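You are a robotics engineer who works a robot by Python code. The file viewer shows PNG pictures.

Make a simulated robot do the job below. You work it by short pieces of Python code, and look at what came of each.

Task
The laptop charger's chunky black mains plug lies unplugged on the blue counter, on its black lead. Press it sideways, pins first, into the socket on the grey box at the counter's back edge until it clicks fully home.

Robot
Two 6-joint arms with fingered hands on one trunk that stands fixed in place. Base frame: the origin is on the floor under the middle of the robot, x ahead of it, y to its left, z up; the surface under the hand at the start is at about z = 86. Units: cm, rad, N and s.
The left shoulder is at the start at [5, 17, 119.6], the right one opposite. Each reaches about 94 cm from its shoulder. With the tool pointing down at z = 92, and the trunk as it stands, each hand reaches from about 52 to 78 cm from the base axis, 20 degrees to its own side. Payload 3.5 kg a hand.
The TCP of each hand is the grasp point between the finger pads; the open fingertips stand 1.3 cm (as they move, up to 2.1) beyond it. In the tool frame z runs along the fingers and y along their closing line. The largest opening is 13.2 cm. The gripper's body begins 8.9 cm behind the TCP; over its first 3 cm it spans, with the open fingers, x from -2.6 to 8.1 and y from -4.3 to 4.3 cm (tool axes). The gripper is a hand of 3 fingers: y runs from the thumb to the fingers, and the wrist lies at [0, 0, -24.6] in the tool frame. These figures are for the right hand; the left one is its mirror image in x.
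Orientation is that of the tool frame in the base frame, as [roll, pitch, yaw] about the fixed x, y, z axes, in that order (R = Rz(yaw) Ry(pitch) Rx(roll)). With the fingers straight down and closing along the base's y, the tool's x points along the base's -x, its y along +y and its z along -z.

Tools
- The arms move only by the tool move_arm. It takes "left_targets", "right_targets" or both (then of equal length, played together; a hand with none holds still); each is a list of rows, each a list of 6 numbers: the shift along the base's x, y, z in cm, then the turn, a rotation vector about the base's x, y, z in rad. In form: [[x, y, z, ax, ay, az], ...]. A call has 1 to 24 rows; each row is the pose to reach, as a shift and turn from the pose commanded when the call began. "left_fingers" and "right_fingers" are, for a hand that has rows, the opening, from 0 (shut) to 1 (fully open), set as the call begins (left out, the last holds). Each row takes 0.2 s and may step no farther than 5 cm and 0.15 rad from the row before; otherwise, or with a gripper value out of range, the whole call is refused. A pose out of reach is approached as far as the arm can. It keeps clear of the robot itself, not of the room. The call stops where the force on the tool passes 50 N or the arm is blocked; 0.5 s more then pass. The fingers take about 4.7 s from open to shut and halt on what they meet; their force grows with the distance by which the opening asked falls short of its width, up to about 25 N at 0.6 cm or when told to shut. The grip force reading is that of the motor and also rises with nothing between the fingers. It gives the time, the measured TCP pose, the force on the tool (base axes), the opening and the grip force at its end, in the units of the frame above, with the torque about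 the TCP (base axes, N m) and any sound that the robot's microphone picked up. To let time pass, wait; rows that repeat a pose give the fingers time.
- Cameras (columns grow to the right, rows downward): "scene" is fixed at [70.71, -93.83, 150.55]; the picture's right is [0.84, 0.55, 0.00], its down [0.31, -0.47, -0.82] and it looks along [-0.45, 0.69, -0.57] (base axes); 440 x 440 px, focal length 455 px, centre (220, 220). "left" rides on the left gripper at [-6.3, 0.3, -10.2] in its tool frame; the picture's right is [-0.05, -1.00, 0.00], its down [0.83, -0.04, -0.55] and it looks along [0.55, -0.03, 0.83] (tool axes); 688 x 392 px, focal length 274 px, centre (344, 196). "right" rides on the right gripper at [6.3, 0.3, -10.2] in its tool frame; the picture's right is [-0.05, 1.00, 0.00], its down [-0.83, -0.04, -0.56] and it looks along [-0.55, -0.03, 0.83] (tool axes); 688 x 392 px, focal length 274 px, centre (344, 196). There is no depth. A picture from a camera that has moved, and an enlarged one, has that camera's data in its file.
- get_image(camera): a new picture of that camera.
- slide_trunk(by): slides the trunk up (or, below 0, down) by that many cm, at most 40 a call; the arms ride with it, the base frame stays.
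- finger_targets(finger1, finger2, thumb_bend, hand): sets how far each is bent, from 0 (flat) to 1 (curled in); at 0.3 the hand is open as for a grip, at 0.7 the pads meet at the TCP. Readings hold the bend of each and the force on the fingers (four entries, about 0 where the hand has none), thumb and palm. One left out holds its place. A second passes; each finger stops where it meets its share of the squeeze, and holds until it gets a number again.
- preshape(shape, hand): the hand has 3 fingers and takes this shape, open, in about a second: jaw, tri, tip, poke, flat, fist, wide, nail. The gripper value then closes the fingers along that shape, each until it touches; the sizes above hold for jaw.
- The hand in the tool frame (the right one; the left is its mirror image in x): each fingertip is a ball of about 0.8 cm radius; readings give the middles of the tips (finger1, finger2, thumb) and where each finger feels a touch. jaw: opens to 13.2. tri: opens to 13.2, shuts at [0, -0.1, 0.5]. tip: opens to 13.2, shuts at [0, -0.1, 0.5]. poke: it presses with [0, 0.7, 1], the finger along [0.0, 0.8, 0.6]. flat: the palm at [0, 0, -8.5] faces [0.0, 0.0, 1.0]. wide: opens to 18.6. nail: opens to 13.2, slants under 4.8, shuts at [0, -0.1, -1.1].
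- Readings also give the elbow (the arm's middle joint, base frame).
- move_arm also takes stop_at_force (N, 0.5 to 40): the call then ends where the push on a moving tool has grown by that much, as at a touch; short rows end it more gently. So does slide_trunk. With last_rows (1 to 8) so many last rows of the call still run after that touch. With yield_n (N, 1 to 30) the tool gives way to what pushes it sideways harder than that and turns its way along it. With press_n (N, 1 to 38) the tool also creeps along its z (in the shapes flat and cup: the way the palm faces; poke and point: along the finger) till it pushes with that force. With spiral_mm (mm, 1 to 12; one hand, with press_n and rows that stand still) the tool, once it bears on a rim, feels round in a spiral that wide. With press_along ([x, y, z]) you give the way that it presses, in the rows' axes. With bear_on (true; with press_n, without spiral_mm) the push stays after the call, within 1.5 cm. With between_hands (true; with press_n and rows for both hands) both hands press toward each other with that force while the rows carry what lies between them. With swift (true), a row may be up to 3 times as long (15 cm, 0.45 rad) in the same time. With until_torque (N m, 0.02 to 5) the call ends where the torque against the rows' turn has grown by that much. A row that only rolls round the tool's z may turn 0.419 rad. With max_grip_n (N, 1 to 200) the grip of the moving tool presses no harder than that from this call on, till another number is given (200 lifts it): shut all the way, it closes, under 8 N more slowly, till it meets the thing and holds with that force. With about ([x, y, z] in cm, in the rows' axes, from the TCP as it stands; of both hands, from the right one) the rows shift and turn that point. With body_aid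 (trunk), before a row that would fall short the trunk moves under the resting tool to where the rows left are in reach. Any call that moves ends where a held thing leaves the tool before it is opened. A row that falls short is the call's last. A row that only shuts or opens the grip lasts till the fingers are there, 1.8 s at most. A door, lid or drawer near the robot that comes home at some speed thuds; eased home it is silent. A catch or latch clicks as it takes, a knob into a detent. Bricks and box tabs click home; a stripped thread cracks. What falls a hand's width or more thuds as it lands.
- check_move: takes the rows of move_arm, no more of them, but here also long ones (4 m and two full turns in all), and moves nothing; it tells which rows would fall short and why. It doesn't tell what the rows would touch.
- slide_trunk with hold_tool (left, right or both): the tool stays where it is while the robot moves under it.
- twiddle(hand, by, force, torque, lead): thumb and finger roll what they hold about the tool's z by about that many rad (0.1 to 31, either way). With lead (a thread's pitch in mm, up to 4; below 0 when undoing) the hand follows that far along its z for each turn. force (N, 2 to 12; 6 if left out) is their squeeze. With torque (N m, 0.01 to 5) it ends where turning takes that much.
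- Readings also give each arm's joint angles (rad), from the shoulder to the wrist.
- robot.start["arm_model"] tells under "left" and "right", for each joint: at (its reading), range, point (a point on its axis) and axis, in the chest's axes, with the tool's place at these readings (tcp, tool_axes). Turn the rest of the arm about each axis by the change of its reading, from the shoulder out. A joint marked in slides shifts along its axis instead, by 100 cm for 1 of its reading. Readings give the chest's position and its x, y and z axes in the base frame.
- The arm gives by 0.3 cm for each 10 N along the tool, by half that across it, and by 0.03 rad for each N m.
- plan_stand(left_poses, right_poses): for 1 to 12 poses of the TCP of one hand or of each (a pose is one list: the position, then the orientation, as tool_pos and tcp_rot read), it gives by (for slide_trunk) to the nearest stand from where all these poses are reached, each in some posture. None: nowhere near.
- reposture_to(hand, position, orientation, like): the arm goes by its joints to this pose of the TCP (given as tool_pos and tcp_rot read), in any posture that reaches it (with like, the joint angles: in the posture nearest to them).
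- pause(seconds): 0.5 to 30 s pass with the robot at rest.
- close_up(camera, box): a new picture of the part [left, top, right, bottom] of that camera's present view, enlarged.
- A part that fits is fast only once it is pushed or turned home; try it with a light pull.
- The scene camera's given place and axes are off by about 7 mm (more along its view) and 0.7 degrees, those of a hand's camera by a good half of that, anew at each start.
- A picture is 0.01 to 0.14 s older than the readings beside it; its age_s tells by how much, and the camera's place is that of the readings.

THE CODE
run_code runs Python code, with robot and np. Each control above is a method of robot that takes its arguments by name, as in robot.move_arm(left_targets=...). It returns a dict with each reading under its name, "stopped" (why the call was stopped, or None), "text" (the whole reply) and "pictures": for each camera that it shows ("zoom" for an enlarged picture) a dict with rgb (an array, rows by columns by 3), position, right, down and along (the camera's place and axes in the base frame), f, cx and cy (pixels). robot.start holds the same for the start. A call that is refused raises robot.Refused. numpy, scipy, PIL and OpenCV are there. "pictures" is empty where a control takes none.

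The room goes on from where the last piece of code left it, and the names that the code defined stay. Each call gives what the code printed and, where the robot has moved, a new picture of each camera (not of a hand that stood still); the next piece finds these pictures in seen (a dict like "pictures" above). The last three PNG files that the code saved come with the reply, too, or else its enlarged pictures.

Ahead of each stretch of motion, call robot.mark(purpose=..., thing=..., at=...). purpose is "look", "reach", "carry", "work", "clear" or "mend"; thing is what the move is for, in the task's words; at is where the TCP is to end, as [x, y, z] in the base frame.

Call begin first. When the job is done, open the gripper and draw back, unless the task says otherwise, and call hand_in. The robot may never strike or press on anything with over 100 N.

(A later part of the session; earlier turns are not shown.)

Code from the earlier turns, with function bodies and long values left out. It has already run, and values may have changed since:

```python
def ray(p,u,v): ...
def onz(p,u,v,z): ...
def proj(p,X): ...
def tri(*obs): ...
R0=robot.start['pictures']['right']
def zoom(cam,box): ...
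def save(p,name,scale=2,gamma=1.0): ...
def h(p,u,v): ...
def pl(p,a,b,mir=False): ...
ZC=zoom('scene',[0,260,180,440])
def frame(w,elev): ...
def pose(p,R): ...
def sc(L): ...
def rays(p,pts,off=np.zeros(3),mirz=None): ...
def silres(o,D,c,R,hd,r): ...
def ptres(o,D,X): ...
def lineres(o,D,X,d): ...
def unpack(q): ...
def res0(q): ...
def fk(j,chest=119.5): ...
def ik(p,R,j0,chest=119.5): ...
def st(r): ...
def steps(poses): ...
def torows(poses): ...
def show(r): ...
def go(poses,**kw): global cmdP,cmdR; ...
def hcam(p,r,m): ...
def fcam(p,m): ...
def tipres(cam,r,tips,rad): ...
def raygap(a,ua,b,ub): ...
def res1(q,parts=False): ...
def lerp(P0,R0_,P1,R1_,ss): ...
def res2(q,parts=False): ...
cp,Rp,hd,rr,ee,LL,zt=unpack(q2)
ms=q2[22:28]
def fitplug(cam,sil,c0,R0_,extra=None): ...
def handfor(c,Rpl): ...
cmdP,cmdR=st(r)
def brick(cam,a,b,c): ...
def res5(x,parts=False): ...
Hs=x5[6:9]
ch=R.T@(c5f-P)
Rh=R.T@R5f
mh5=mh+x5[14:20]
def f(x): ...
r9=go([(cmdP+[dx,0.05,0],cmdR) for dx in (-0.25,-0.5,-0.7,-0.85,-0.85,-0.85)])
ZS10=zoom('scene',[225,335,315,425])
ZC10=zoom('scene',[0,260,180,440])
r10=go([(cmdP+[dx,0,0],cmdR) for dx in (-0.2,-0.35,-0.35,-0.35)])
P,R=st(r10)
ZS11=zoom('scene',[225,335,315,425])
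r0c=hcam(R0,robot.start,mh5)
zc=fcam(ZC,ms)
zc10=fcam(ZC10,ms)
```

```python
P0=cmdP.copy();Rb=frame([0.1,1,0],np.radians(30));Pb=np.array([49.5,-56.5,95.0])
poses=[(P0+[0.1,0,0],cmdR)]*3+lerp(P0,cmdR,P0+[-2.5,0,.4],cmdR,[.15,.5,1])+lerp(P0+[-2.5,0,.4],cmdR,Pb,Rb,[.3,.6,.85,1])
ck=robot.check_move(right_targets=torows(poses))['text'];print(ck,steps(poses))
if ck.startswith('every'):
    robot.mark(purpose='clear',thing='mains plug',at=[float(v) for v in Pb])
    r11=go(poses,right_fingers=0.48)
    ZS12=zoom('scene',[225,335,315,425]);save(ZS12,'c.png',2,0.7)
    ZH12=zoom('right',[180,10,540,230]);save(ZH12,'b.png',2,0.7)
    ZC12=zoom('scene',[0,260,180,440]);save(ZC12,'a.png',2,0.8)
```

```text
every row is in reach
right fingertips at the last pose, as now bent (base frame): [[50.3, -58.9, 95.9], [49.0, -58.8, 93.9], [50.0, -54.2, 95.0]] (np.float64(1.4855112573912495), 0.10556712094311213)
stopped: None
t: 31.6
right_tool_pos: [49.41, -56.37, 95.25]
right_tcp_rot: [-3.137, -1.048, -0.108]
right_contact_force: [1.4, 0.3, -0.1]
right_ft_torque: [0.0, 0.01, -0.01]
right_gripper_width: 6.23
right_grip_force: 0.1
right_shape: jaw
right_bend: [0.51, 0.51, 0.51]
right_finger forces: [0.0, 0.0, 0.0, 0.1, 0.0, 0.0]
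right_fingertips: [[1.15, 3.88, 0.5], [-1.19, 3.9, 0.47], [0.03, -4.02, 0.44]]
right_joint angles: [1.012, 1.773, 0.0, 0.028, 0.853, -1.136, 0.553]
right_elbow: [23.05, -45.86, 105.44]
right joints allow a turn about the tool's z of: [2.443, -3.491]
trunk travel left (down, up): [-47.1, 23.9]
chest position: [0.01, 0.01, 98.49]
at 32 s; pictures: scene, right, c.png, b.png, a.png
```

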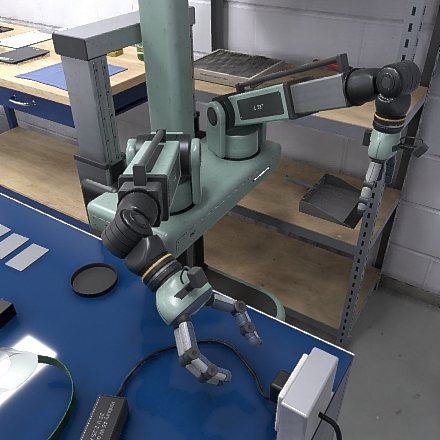

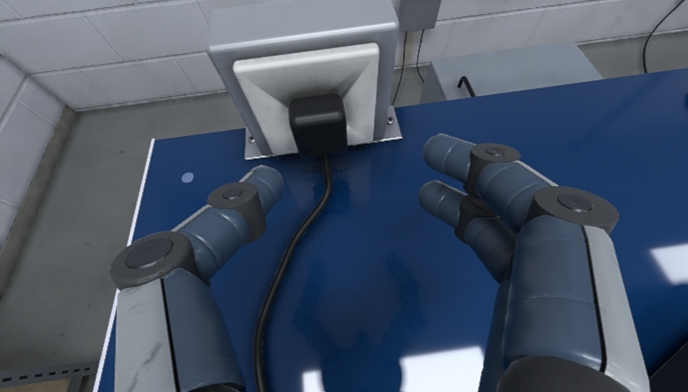

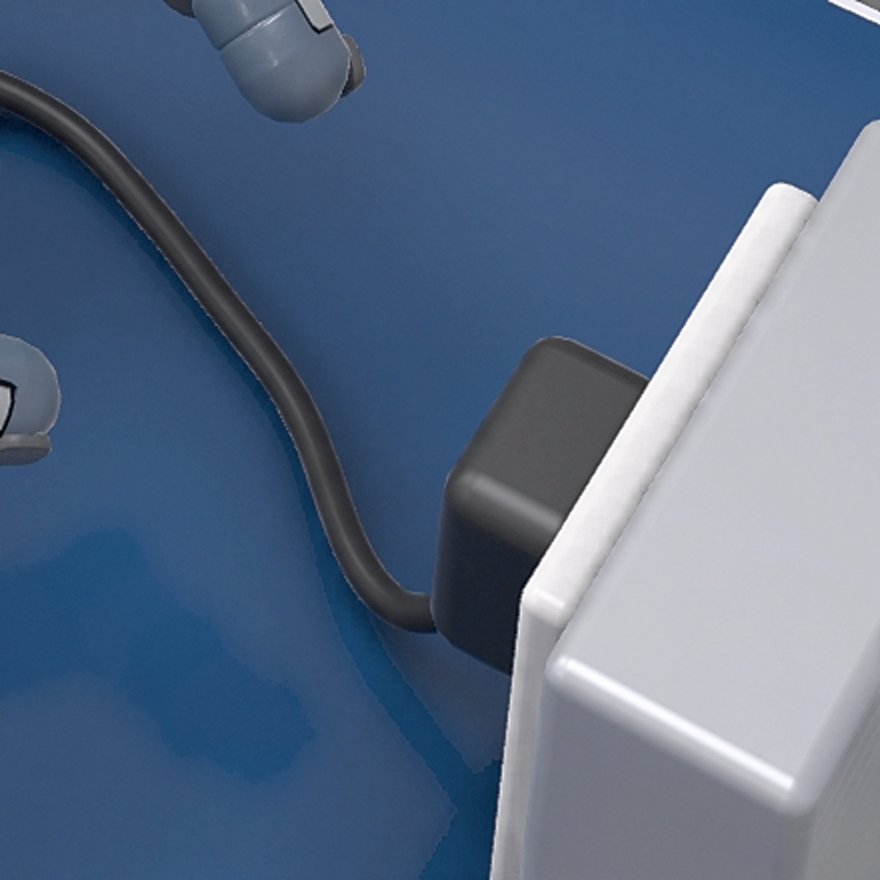

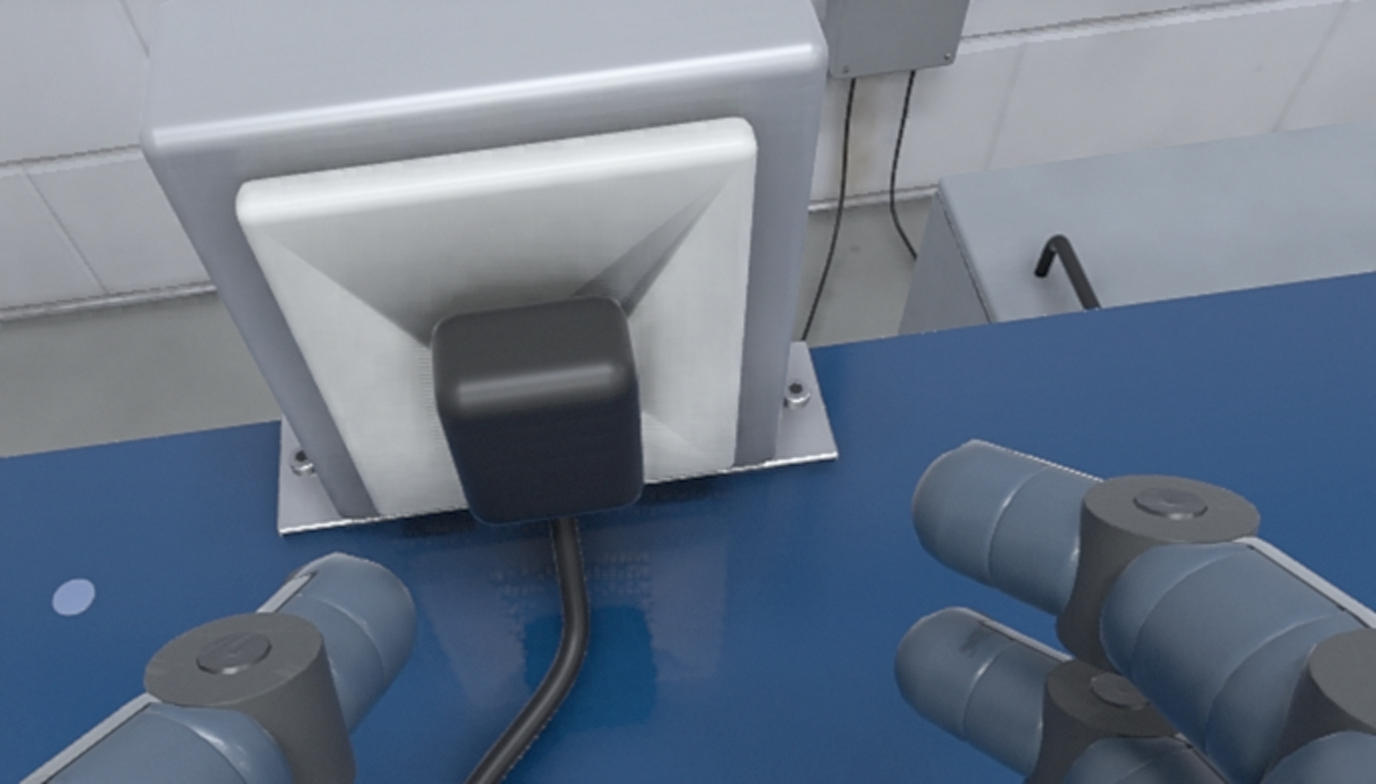

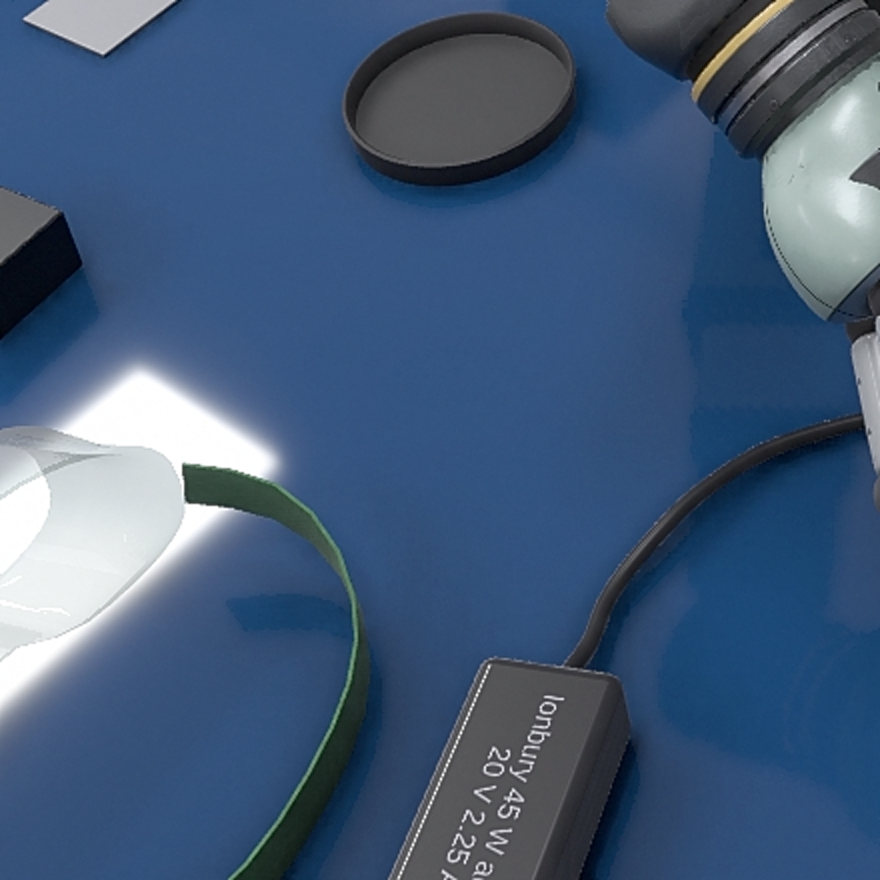

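```python
def bframe(deg,el=78): a=np.radians(deg+90);return frame([np.cos(a),np.sin(a),0],np.radians(el))
Bc=np.array([37.15,-72.85,87.45]);Rbk=bframe(-67.1);Gb=Bc-0.45*Rbk[:,2];preb=Gb-4.5*Rbk[:,2]
t=np.linspace(0,1,17)[1:];ss=t*t*(3-2*t)
poses=lerp(cmdP,cmdR,preb,Rbk,ss)
ck=robot.check_move(right_targets=torows(poses+[(Gb,Rbk)]))['text'];print(ck,steps(poses))
if ck.startswith('every') and steps(poses)[1]<0.15:
    robot.mark(purpose='mend',thing='laptop charger',at=[float(v) for v in Gb])
    r12=go(poses,right_fingers=0.48)
    ZH13=zoom('right',[120,0,570,256]);save(ZH13,'b.png',2,0.6)
```

```text
every row is in reach
right fingertips at the last pose, as now bent (base frame): [[34.0, -75.4, 87.8], [33.1, -73.2, 87.3], [40.8, -71.2, 87.6]] (np.float64(1.88178204133752), 0.12444846842475556)
stopped: None
t: 35.2
right_tool_pos: [36.74, -71.88, 92.36]
right_tcp_rot: [-3.138, -0.204, -1.169]
right_contact_force: [-0.6, -0.4, -0.5]
right_ft_torque: [-0.02, 0.01, 0.01]
right_gripper_width: 6.23
right_grip_force: 0.0
right_shape: jaw
right_bend: [0.51, 0.51, 0.51]
right_finger forces: [0.1, 0.1, 0.0, 0.0, 0.1, 0.0]
right_fingertips: [[1.15, 3.88, 0.5], [-1.19, 3.9, 0.47], [0.03, -4.02, 0.44]]
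right_joint angles: [1.035, 1.871, 0.0, 0.19, -0.026, -1.667, 1.698]
right_elbow: [29.45, -58.74, 113.64]
right joints allow a turn about the tool's z of: [1.222, -4.712]
trunk travel left (down, up): [-47.1, 23.9]
chest position: [0.01, -0.0, 98.49]
at 35 s; pictures: scene, right, b.png
```

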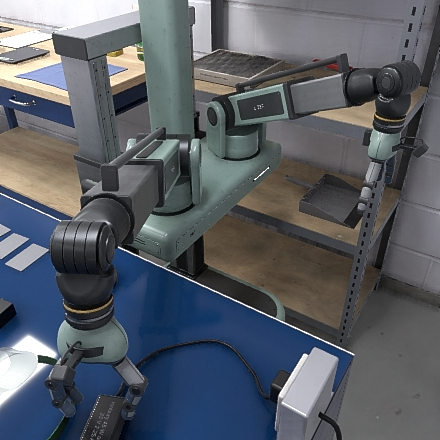

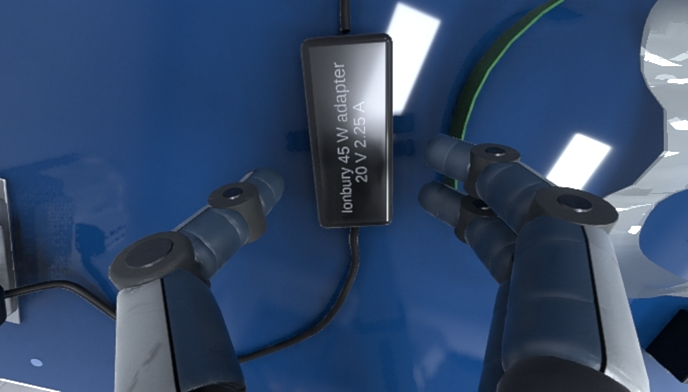

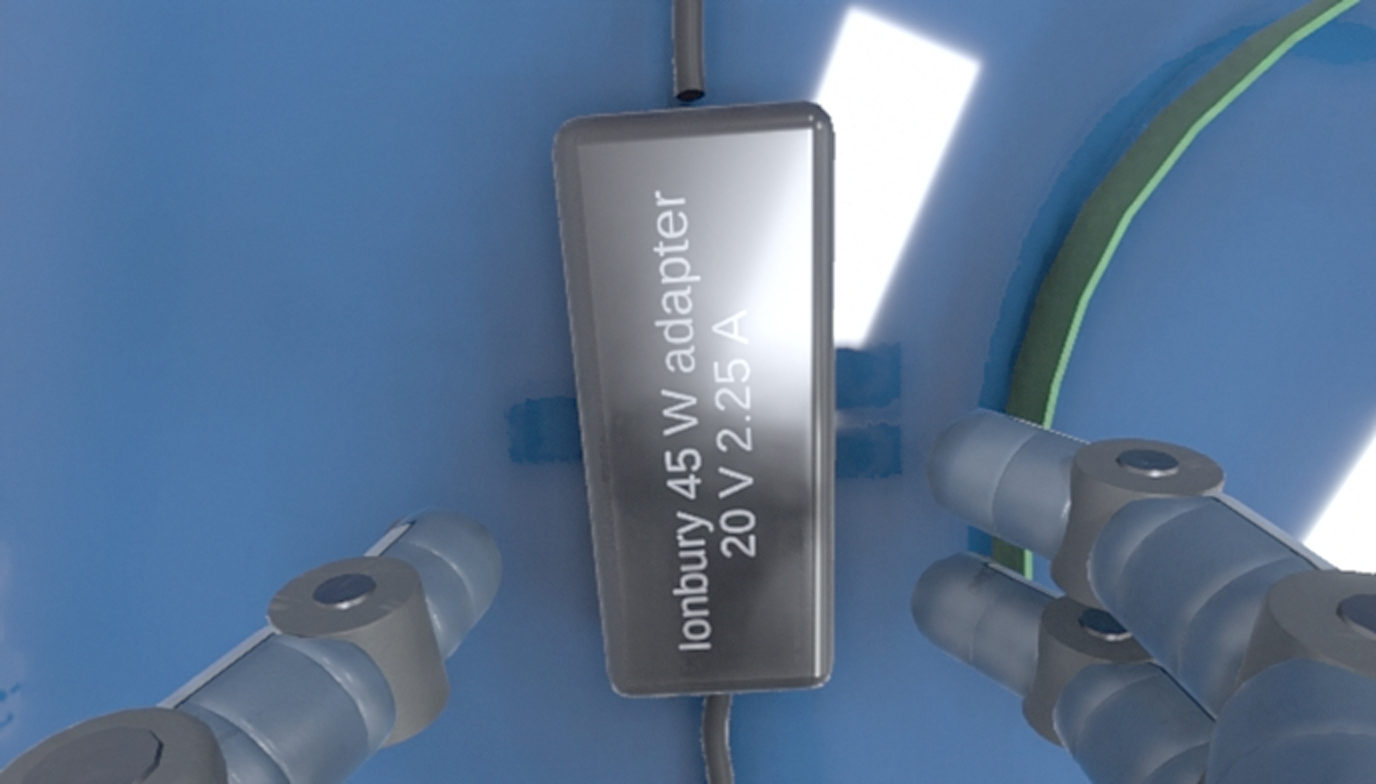

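```python
zh=hcam(ZH13,r12,mh5)
K=np.array([onz(zh,u/2,v/2,88.5) for u,v in[(552,118),(833,100),(834,686),(610,697)]]);print(K)
Bm=K.mean(0);d=(K[0]+K[1]-K[2]-K[3]);ang=np.degrees(np.arctan2(d[1],d[0]));print(Bm,ang,np.linalg.norm(K[0]-K[1]),np.linalg.norm(d)/2)
sp=np.array([onz(zh,u/2,v/2,86) for u,v in[(1080,215),(1035,305),(1010,400),(993,550)]]);Rbk=bframe(ang);cl=(sp-Bm)@Rbk[:,1];print('strap',sp,cl,'dc',onz(zh,690/2,95/2,87.3))
Bc=np.array([Bm[0],Bm[1],87.6]);Gb=Bc-0.45*Rbk[:,2]
if cl.min()>5.6 and np.linalg.norm(Bm[:2]-[37.15,-72.85])<0.8:
    r13=go(lerp(cmdP,cmdR,Gb,Rbk,[.15,.4,.7,.9,1]),stop_at_force=6)
    if r13['stopped'] is None:
        r14=go([(cmdP,cmdR)],right_fingers=0.0,max_grip_n=14)
```

```text
[[ 41.168 -76.826  88.5  ]
 [ 37.088 -78.576  88.5  ]
 [ 32.869 -69.095  88.5  ]
 [ 37.061 -67.266  88.5  ]]
[ 37.047 -72.941  88.5  ] -66.37997799743157 4.440040516220343 10.390730044092308
strap [[ 31.684 -78.926  86.   ]
 [ 31.692 -77.194  86.   ]
 [ 31.267 -75.375  86.   ]
 [ 30.053 -72.343  86.   ]] [7.312 6.61  6.271 6.168] dc [ 39.293 -78.05   87.3  ]
stopped: None
t: 37.4
right_tool_pos: [36.99, -72.81, 88.14]
right_tcp_rot: [-3.139, -0.203, -1.158]
right_contact_force: [-0.1, -1.1, -0.1]
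right_ft_torque: [0.06, 0.01, 0.0]
right_gripper_width: 6.23
right_grip_force: 0.1
right_shape: jaw
right_bend: [0.51, 0.51, 0.51]
right_finger forces: [0.0, 0.0, 0.0, 0.0, 0.0, 0.0]
right_fingertips: [[1.15, 3.88, 0.5], [-1.19, 3.9, 0.47], [0.03, -4.02, 0.44]]
right_joint angles: [1.04, 1.801, 0.0, 0.188, -0.023, -1.597, 1.686]
right_elbow: [29.95, -59.79, 109.92]
right joints allow a turn about the tool's z of: [1.222, -4.538]
trunk travel left (down, up): [-47.1, 23.9]
chest position: [0.01, -0.0, 98.49]
stopped: None
t: 39.8
right_tool_pos: [37.0, -72.8, 88.1]
right_tcp_rot: [-3.139, -0.203, -1.159]
right_contact_force: [0.5, 0.4, -0.3]
right_mean force: [0.46, -0.13, -0.04]
right_ft_torque: [0.02, 0.02, -0.03]
right_gripper_width: 4.21
right_grip_force: 14.2
right_shape: jaw
right_bend: [0.58, 0.58, 0.57]
right_finger forces: [6.6, 5.9, 0.0, 0.0, 12.8, 0.0]
right_fingertips: [[1.22, 2.86, 0.49], [-1.26, 2.88, 0.5], [-0.08, -2.93, 0.43]]
right_touch: [[1.17, 2.21, 0.5], [-1.08, 2.3, 0.46], [-0.05, -2.27, 0.33]]
right_joint angles: [1.04, 1.799, 0.0, 0.188, -0.023, -1.595, 1.686]
right_elbow: [29.95, -59.79, 109.92]
right joints allow a turn about the tool's z of: [1.222, -4.538]
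trunk travel left (down, up): [-47.1, 23.9]
chest position: [0.02, -0.01, 98.48]
at 40 s; pictures: scene, right
```

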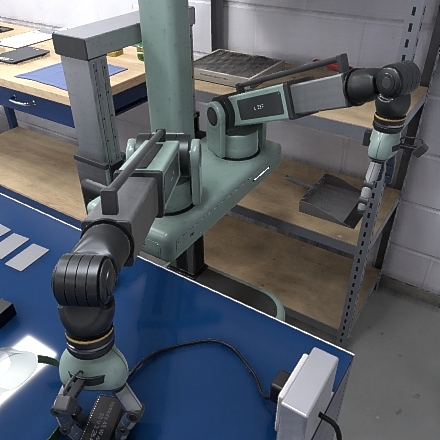

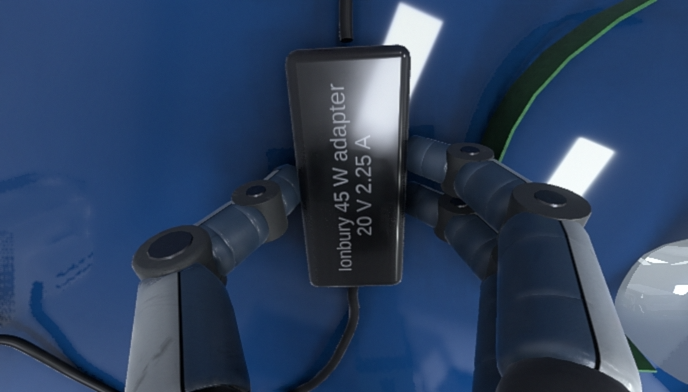

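```python
Rt=bframe(-54.5);Gt=np.array([37.5,-69.5,87.6])-0.45*Rt[:,2]
robot.mark(purpose='mend',thing='laptop charger',at=[float(v) for v in Gt])
t=np.linspace(0,1,8)[1:];ss=t*t*(3-2*t)
r15=go(lerp(cmdP,cmdR,Gt,Rt,ss),stop_at_force=8)
```

```text
stopped: None
t: 42.1
right_tool_pos: [37.52, -69.4, 88.27]
right_tcp_rot: [-3.141, -0.207, -0.955]
right_contact_force: [0.4, -0.5, 0.0]
right_ft_torque: [0.02, 0.0, -0.01]
right_gripper_width: 4.21
right_grip_force: 13.8
right_shape: jaw
right_bend: [0.57, 0.58, 0.57]
right_finger forces: [6.7, 5.8, 0.1, 0.0, 12.5, 0.0]
right_fingertips: [[1.22, 2.86, 0.49], [-1.26, 2.88, 0.5], [-0.08, -2.93, 0.43]]
right_touch: [[1.16, 2.28, 0.48], [-1.1, 2.29, 0.46], [0.01, -2.32, 0.42]]
right_joint angles: [1.019, 1.812, 0.0, 0.162, 0.01, -1.602, 1.506]
right_elbow: [29.58, -56.84, 110.17]
right joints allow a turn about the tool's z of: [1.396, -4.363]
trunk travel left (down, up): [-47.1, 23.9]
chest position: [0.02, -0.01, 98.48]
at 42 s; pictures: scene, right
```

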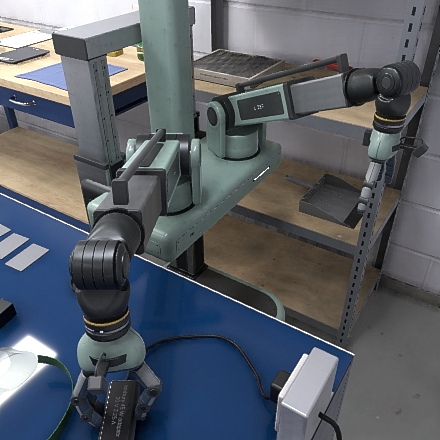

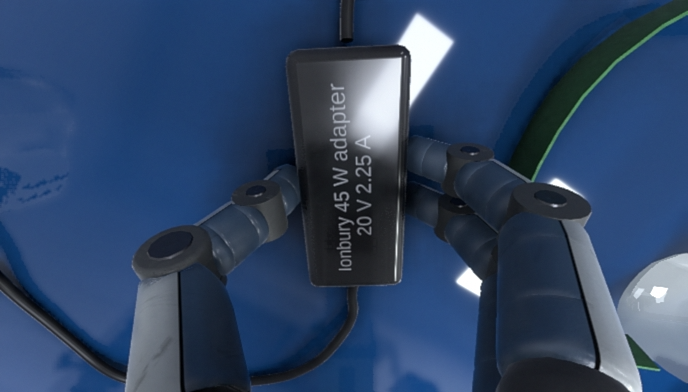

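```python
P0=cmdP.copy();up=P0-5*cmdR[:,2];Pe=np.array([36.0,-63.0,102.0])
poses=[(P0+[0,0,-0.1],cmdR)]*3+lerp(P0,cmdR,up,cmdR,[.15,.5,1])+lerp(up,cmdR,Pe,cmdR,[.27,.54,.78,.93,1])
ck=robot.check_move(right_targets=torows(poses))['text'];print(ck,steps(poses))
if ck.startswith('every'):
    robot.mark(purpose='clear',thing='laptop charger',at=[float(v) for v in Pe])
    r16=go(poses,right_fingers=0.52)
    ZS16=zoom('scene',[225,335,315,425]);save(ZS16,'c.png',2,0.7)
    ZC16=zoom('scene',[0,260,180,440]);save(ZC16,'a.png',2,0.8)
```

```text
every row is in reach
right fingertips at the last pose, as now bent (base frame): [[34.4, -65.7, 101.9], [33.0, -63.8, 101.4], [38.4, -61.3, 101.8]] (np.float64(2.883646422159249), 0.0)
stopped: None
t: 44.8
right_tool_pos: [35.87, -62.95, 102.26]
right_tcp_rot: [3.138, -0.209, -0.952]
right_contact_force: [0.3, -0.3, -0.1]
right_ft_torque: [0.01, -0.01, 0.0]
right_gripper_width: 6.8
right_grip_force: 0.1
right_shape: jaw
right_bend: [0.5, 0.49, 0.49]
right_finger forces: [0.2, 0.0, 0.1, 0.1, 0.1, 0.0]
right_fingertips: [[1.2, 4.16, 0.52], [-1.18, 4.2, 0.48], [-0.02, -4.25, 0.44]]
right_joint angles: [0.979, 2.077, 0.0, 0.154, 0.003, -1.868, 1.545]
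right_elbow: [28.28, -51.13, 121.5]
right joints allow a turn about the tool's z of: [1.396, -4.538]
trunk travel left (down, up): [-47.1, 23.9]
chest position: [0.01, 0.01, 98.49]
at 45 s; pictures: scene, right, c.png, a.png
```

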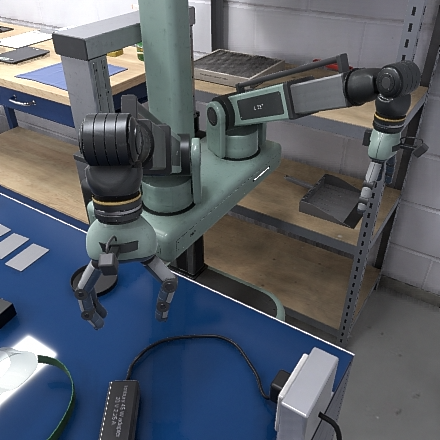

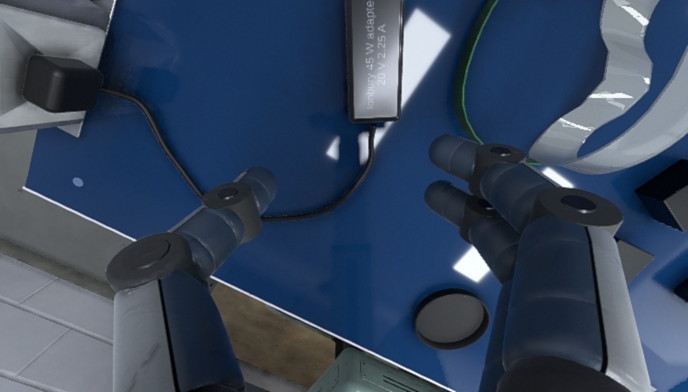

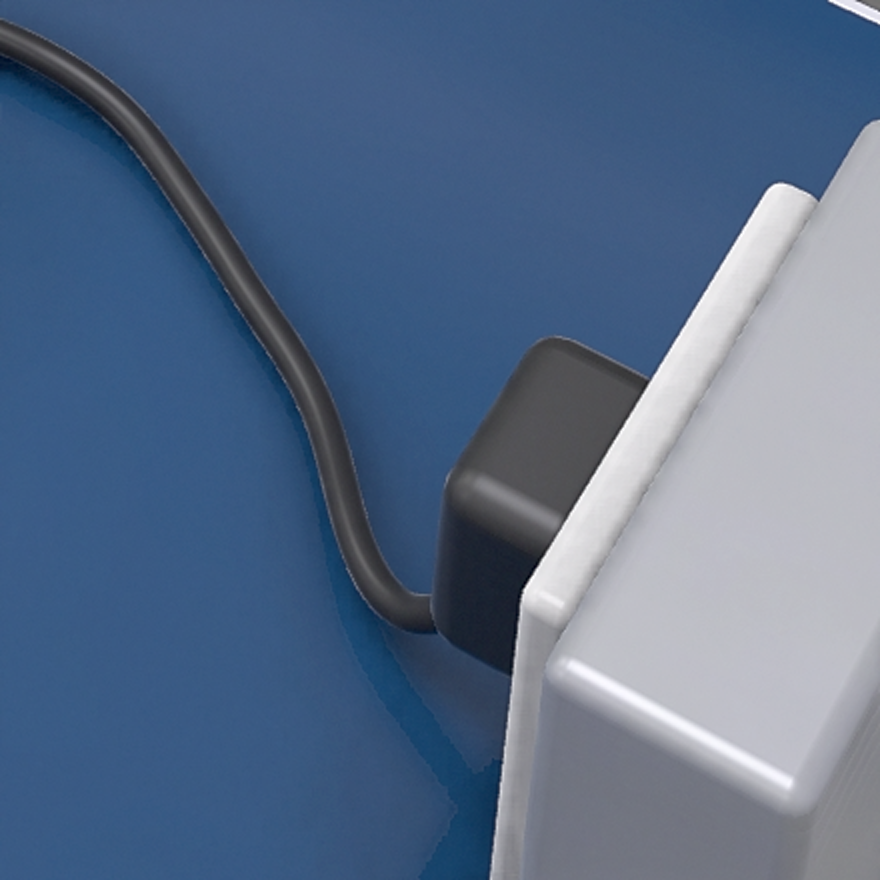

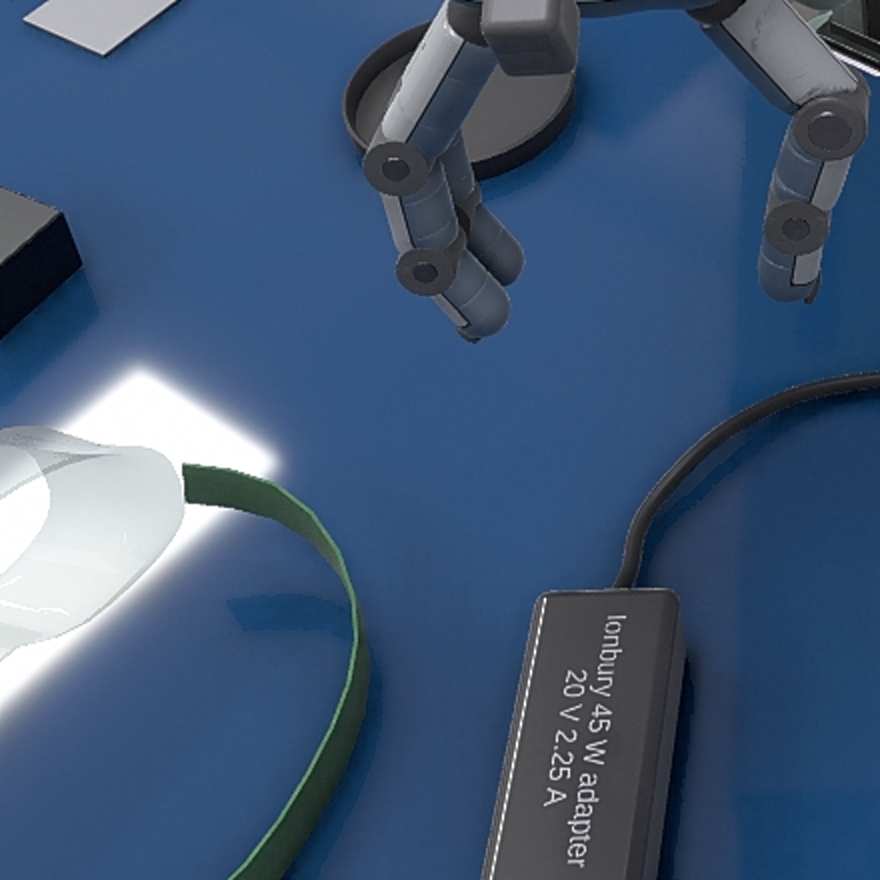

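```python
a=brick(ZC,(382,615),(422,880),(515,572));b=brick(ZC16,(546,596),(490,880),(675,592));print(b[0]-a[0],np.linalg.norm(b[2]-a[2]))
ZE=zoom('right',[0,30,175,130]);save(ZE,'a.png',2,0.7)
```

```text
-19.838292594652067 3.461585548917313
at 45 s; pictures: a.png
```

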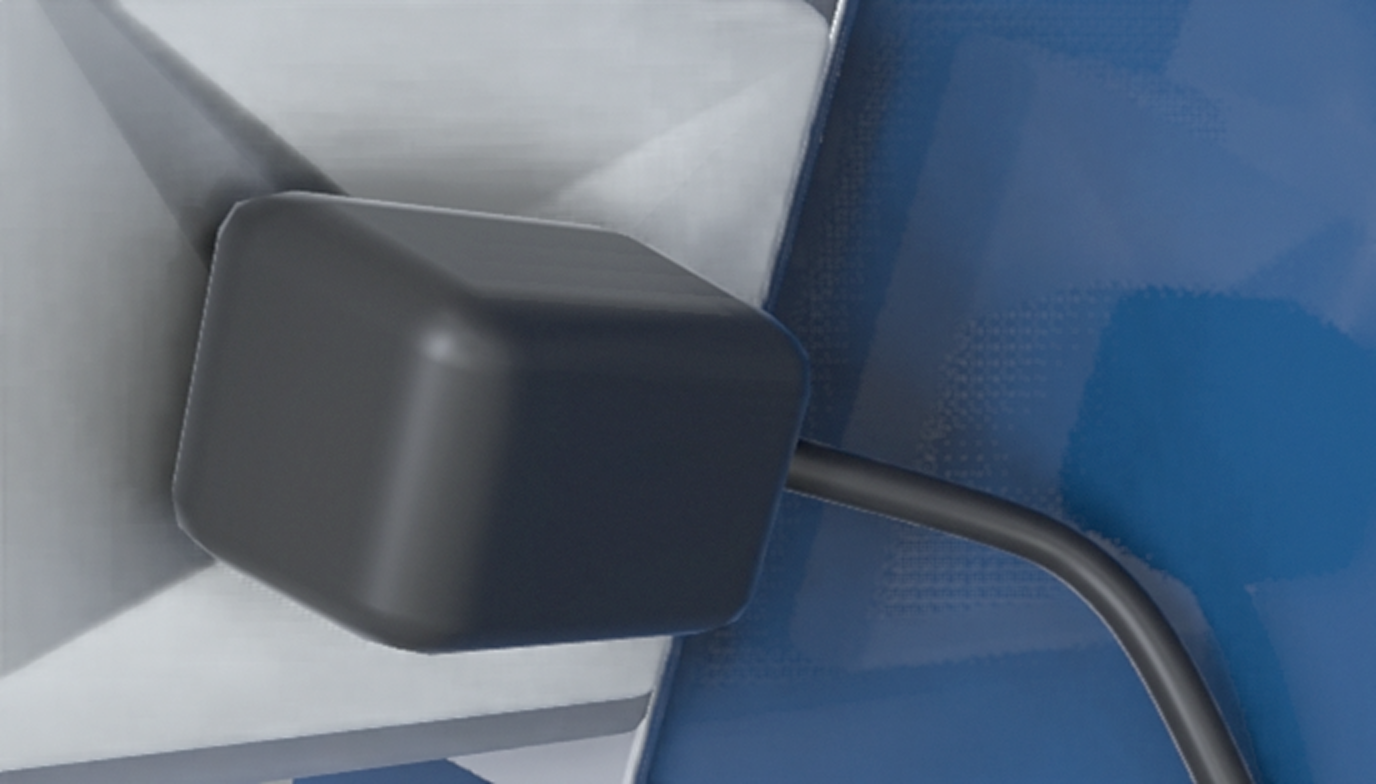

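Request:
hand_in()

```text
Handed in.
```

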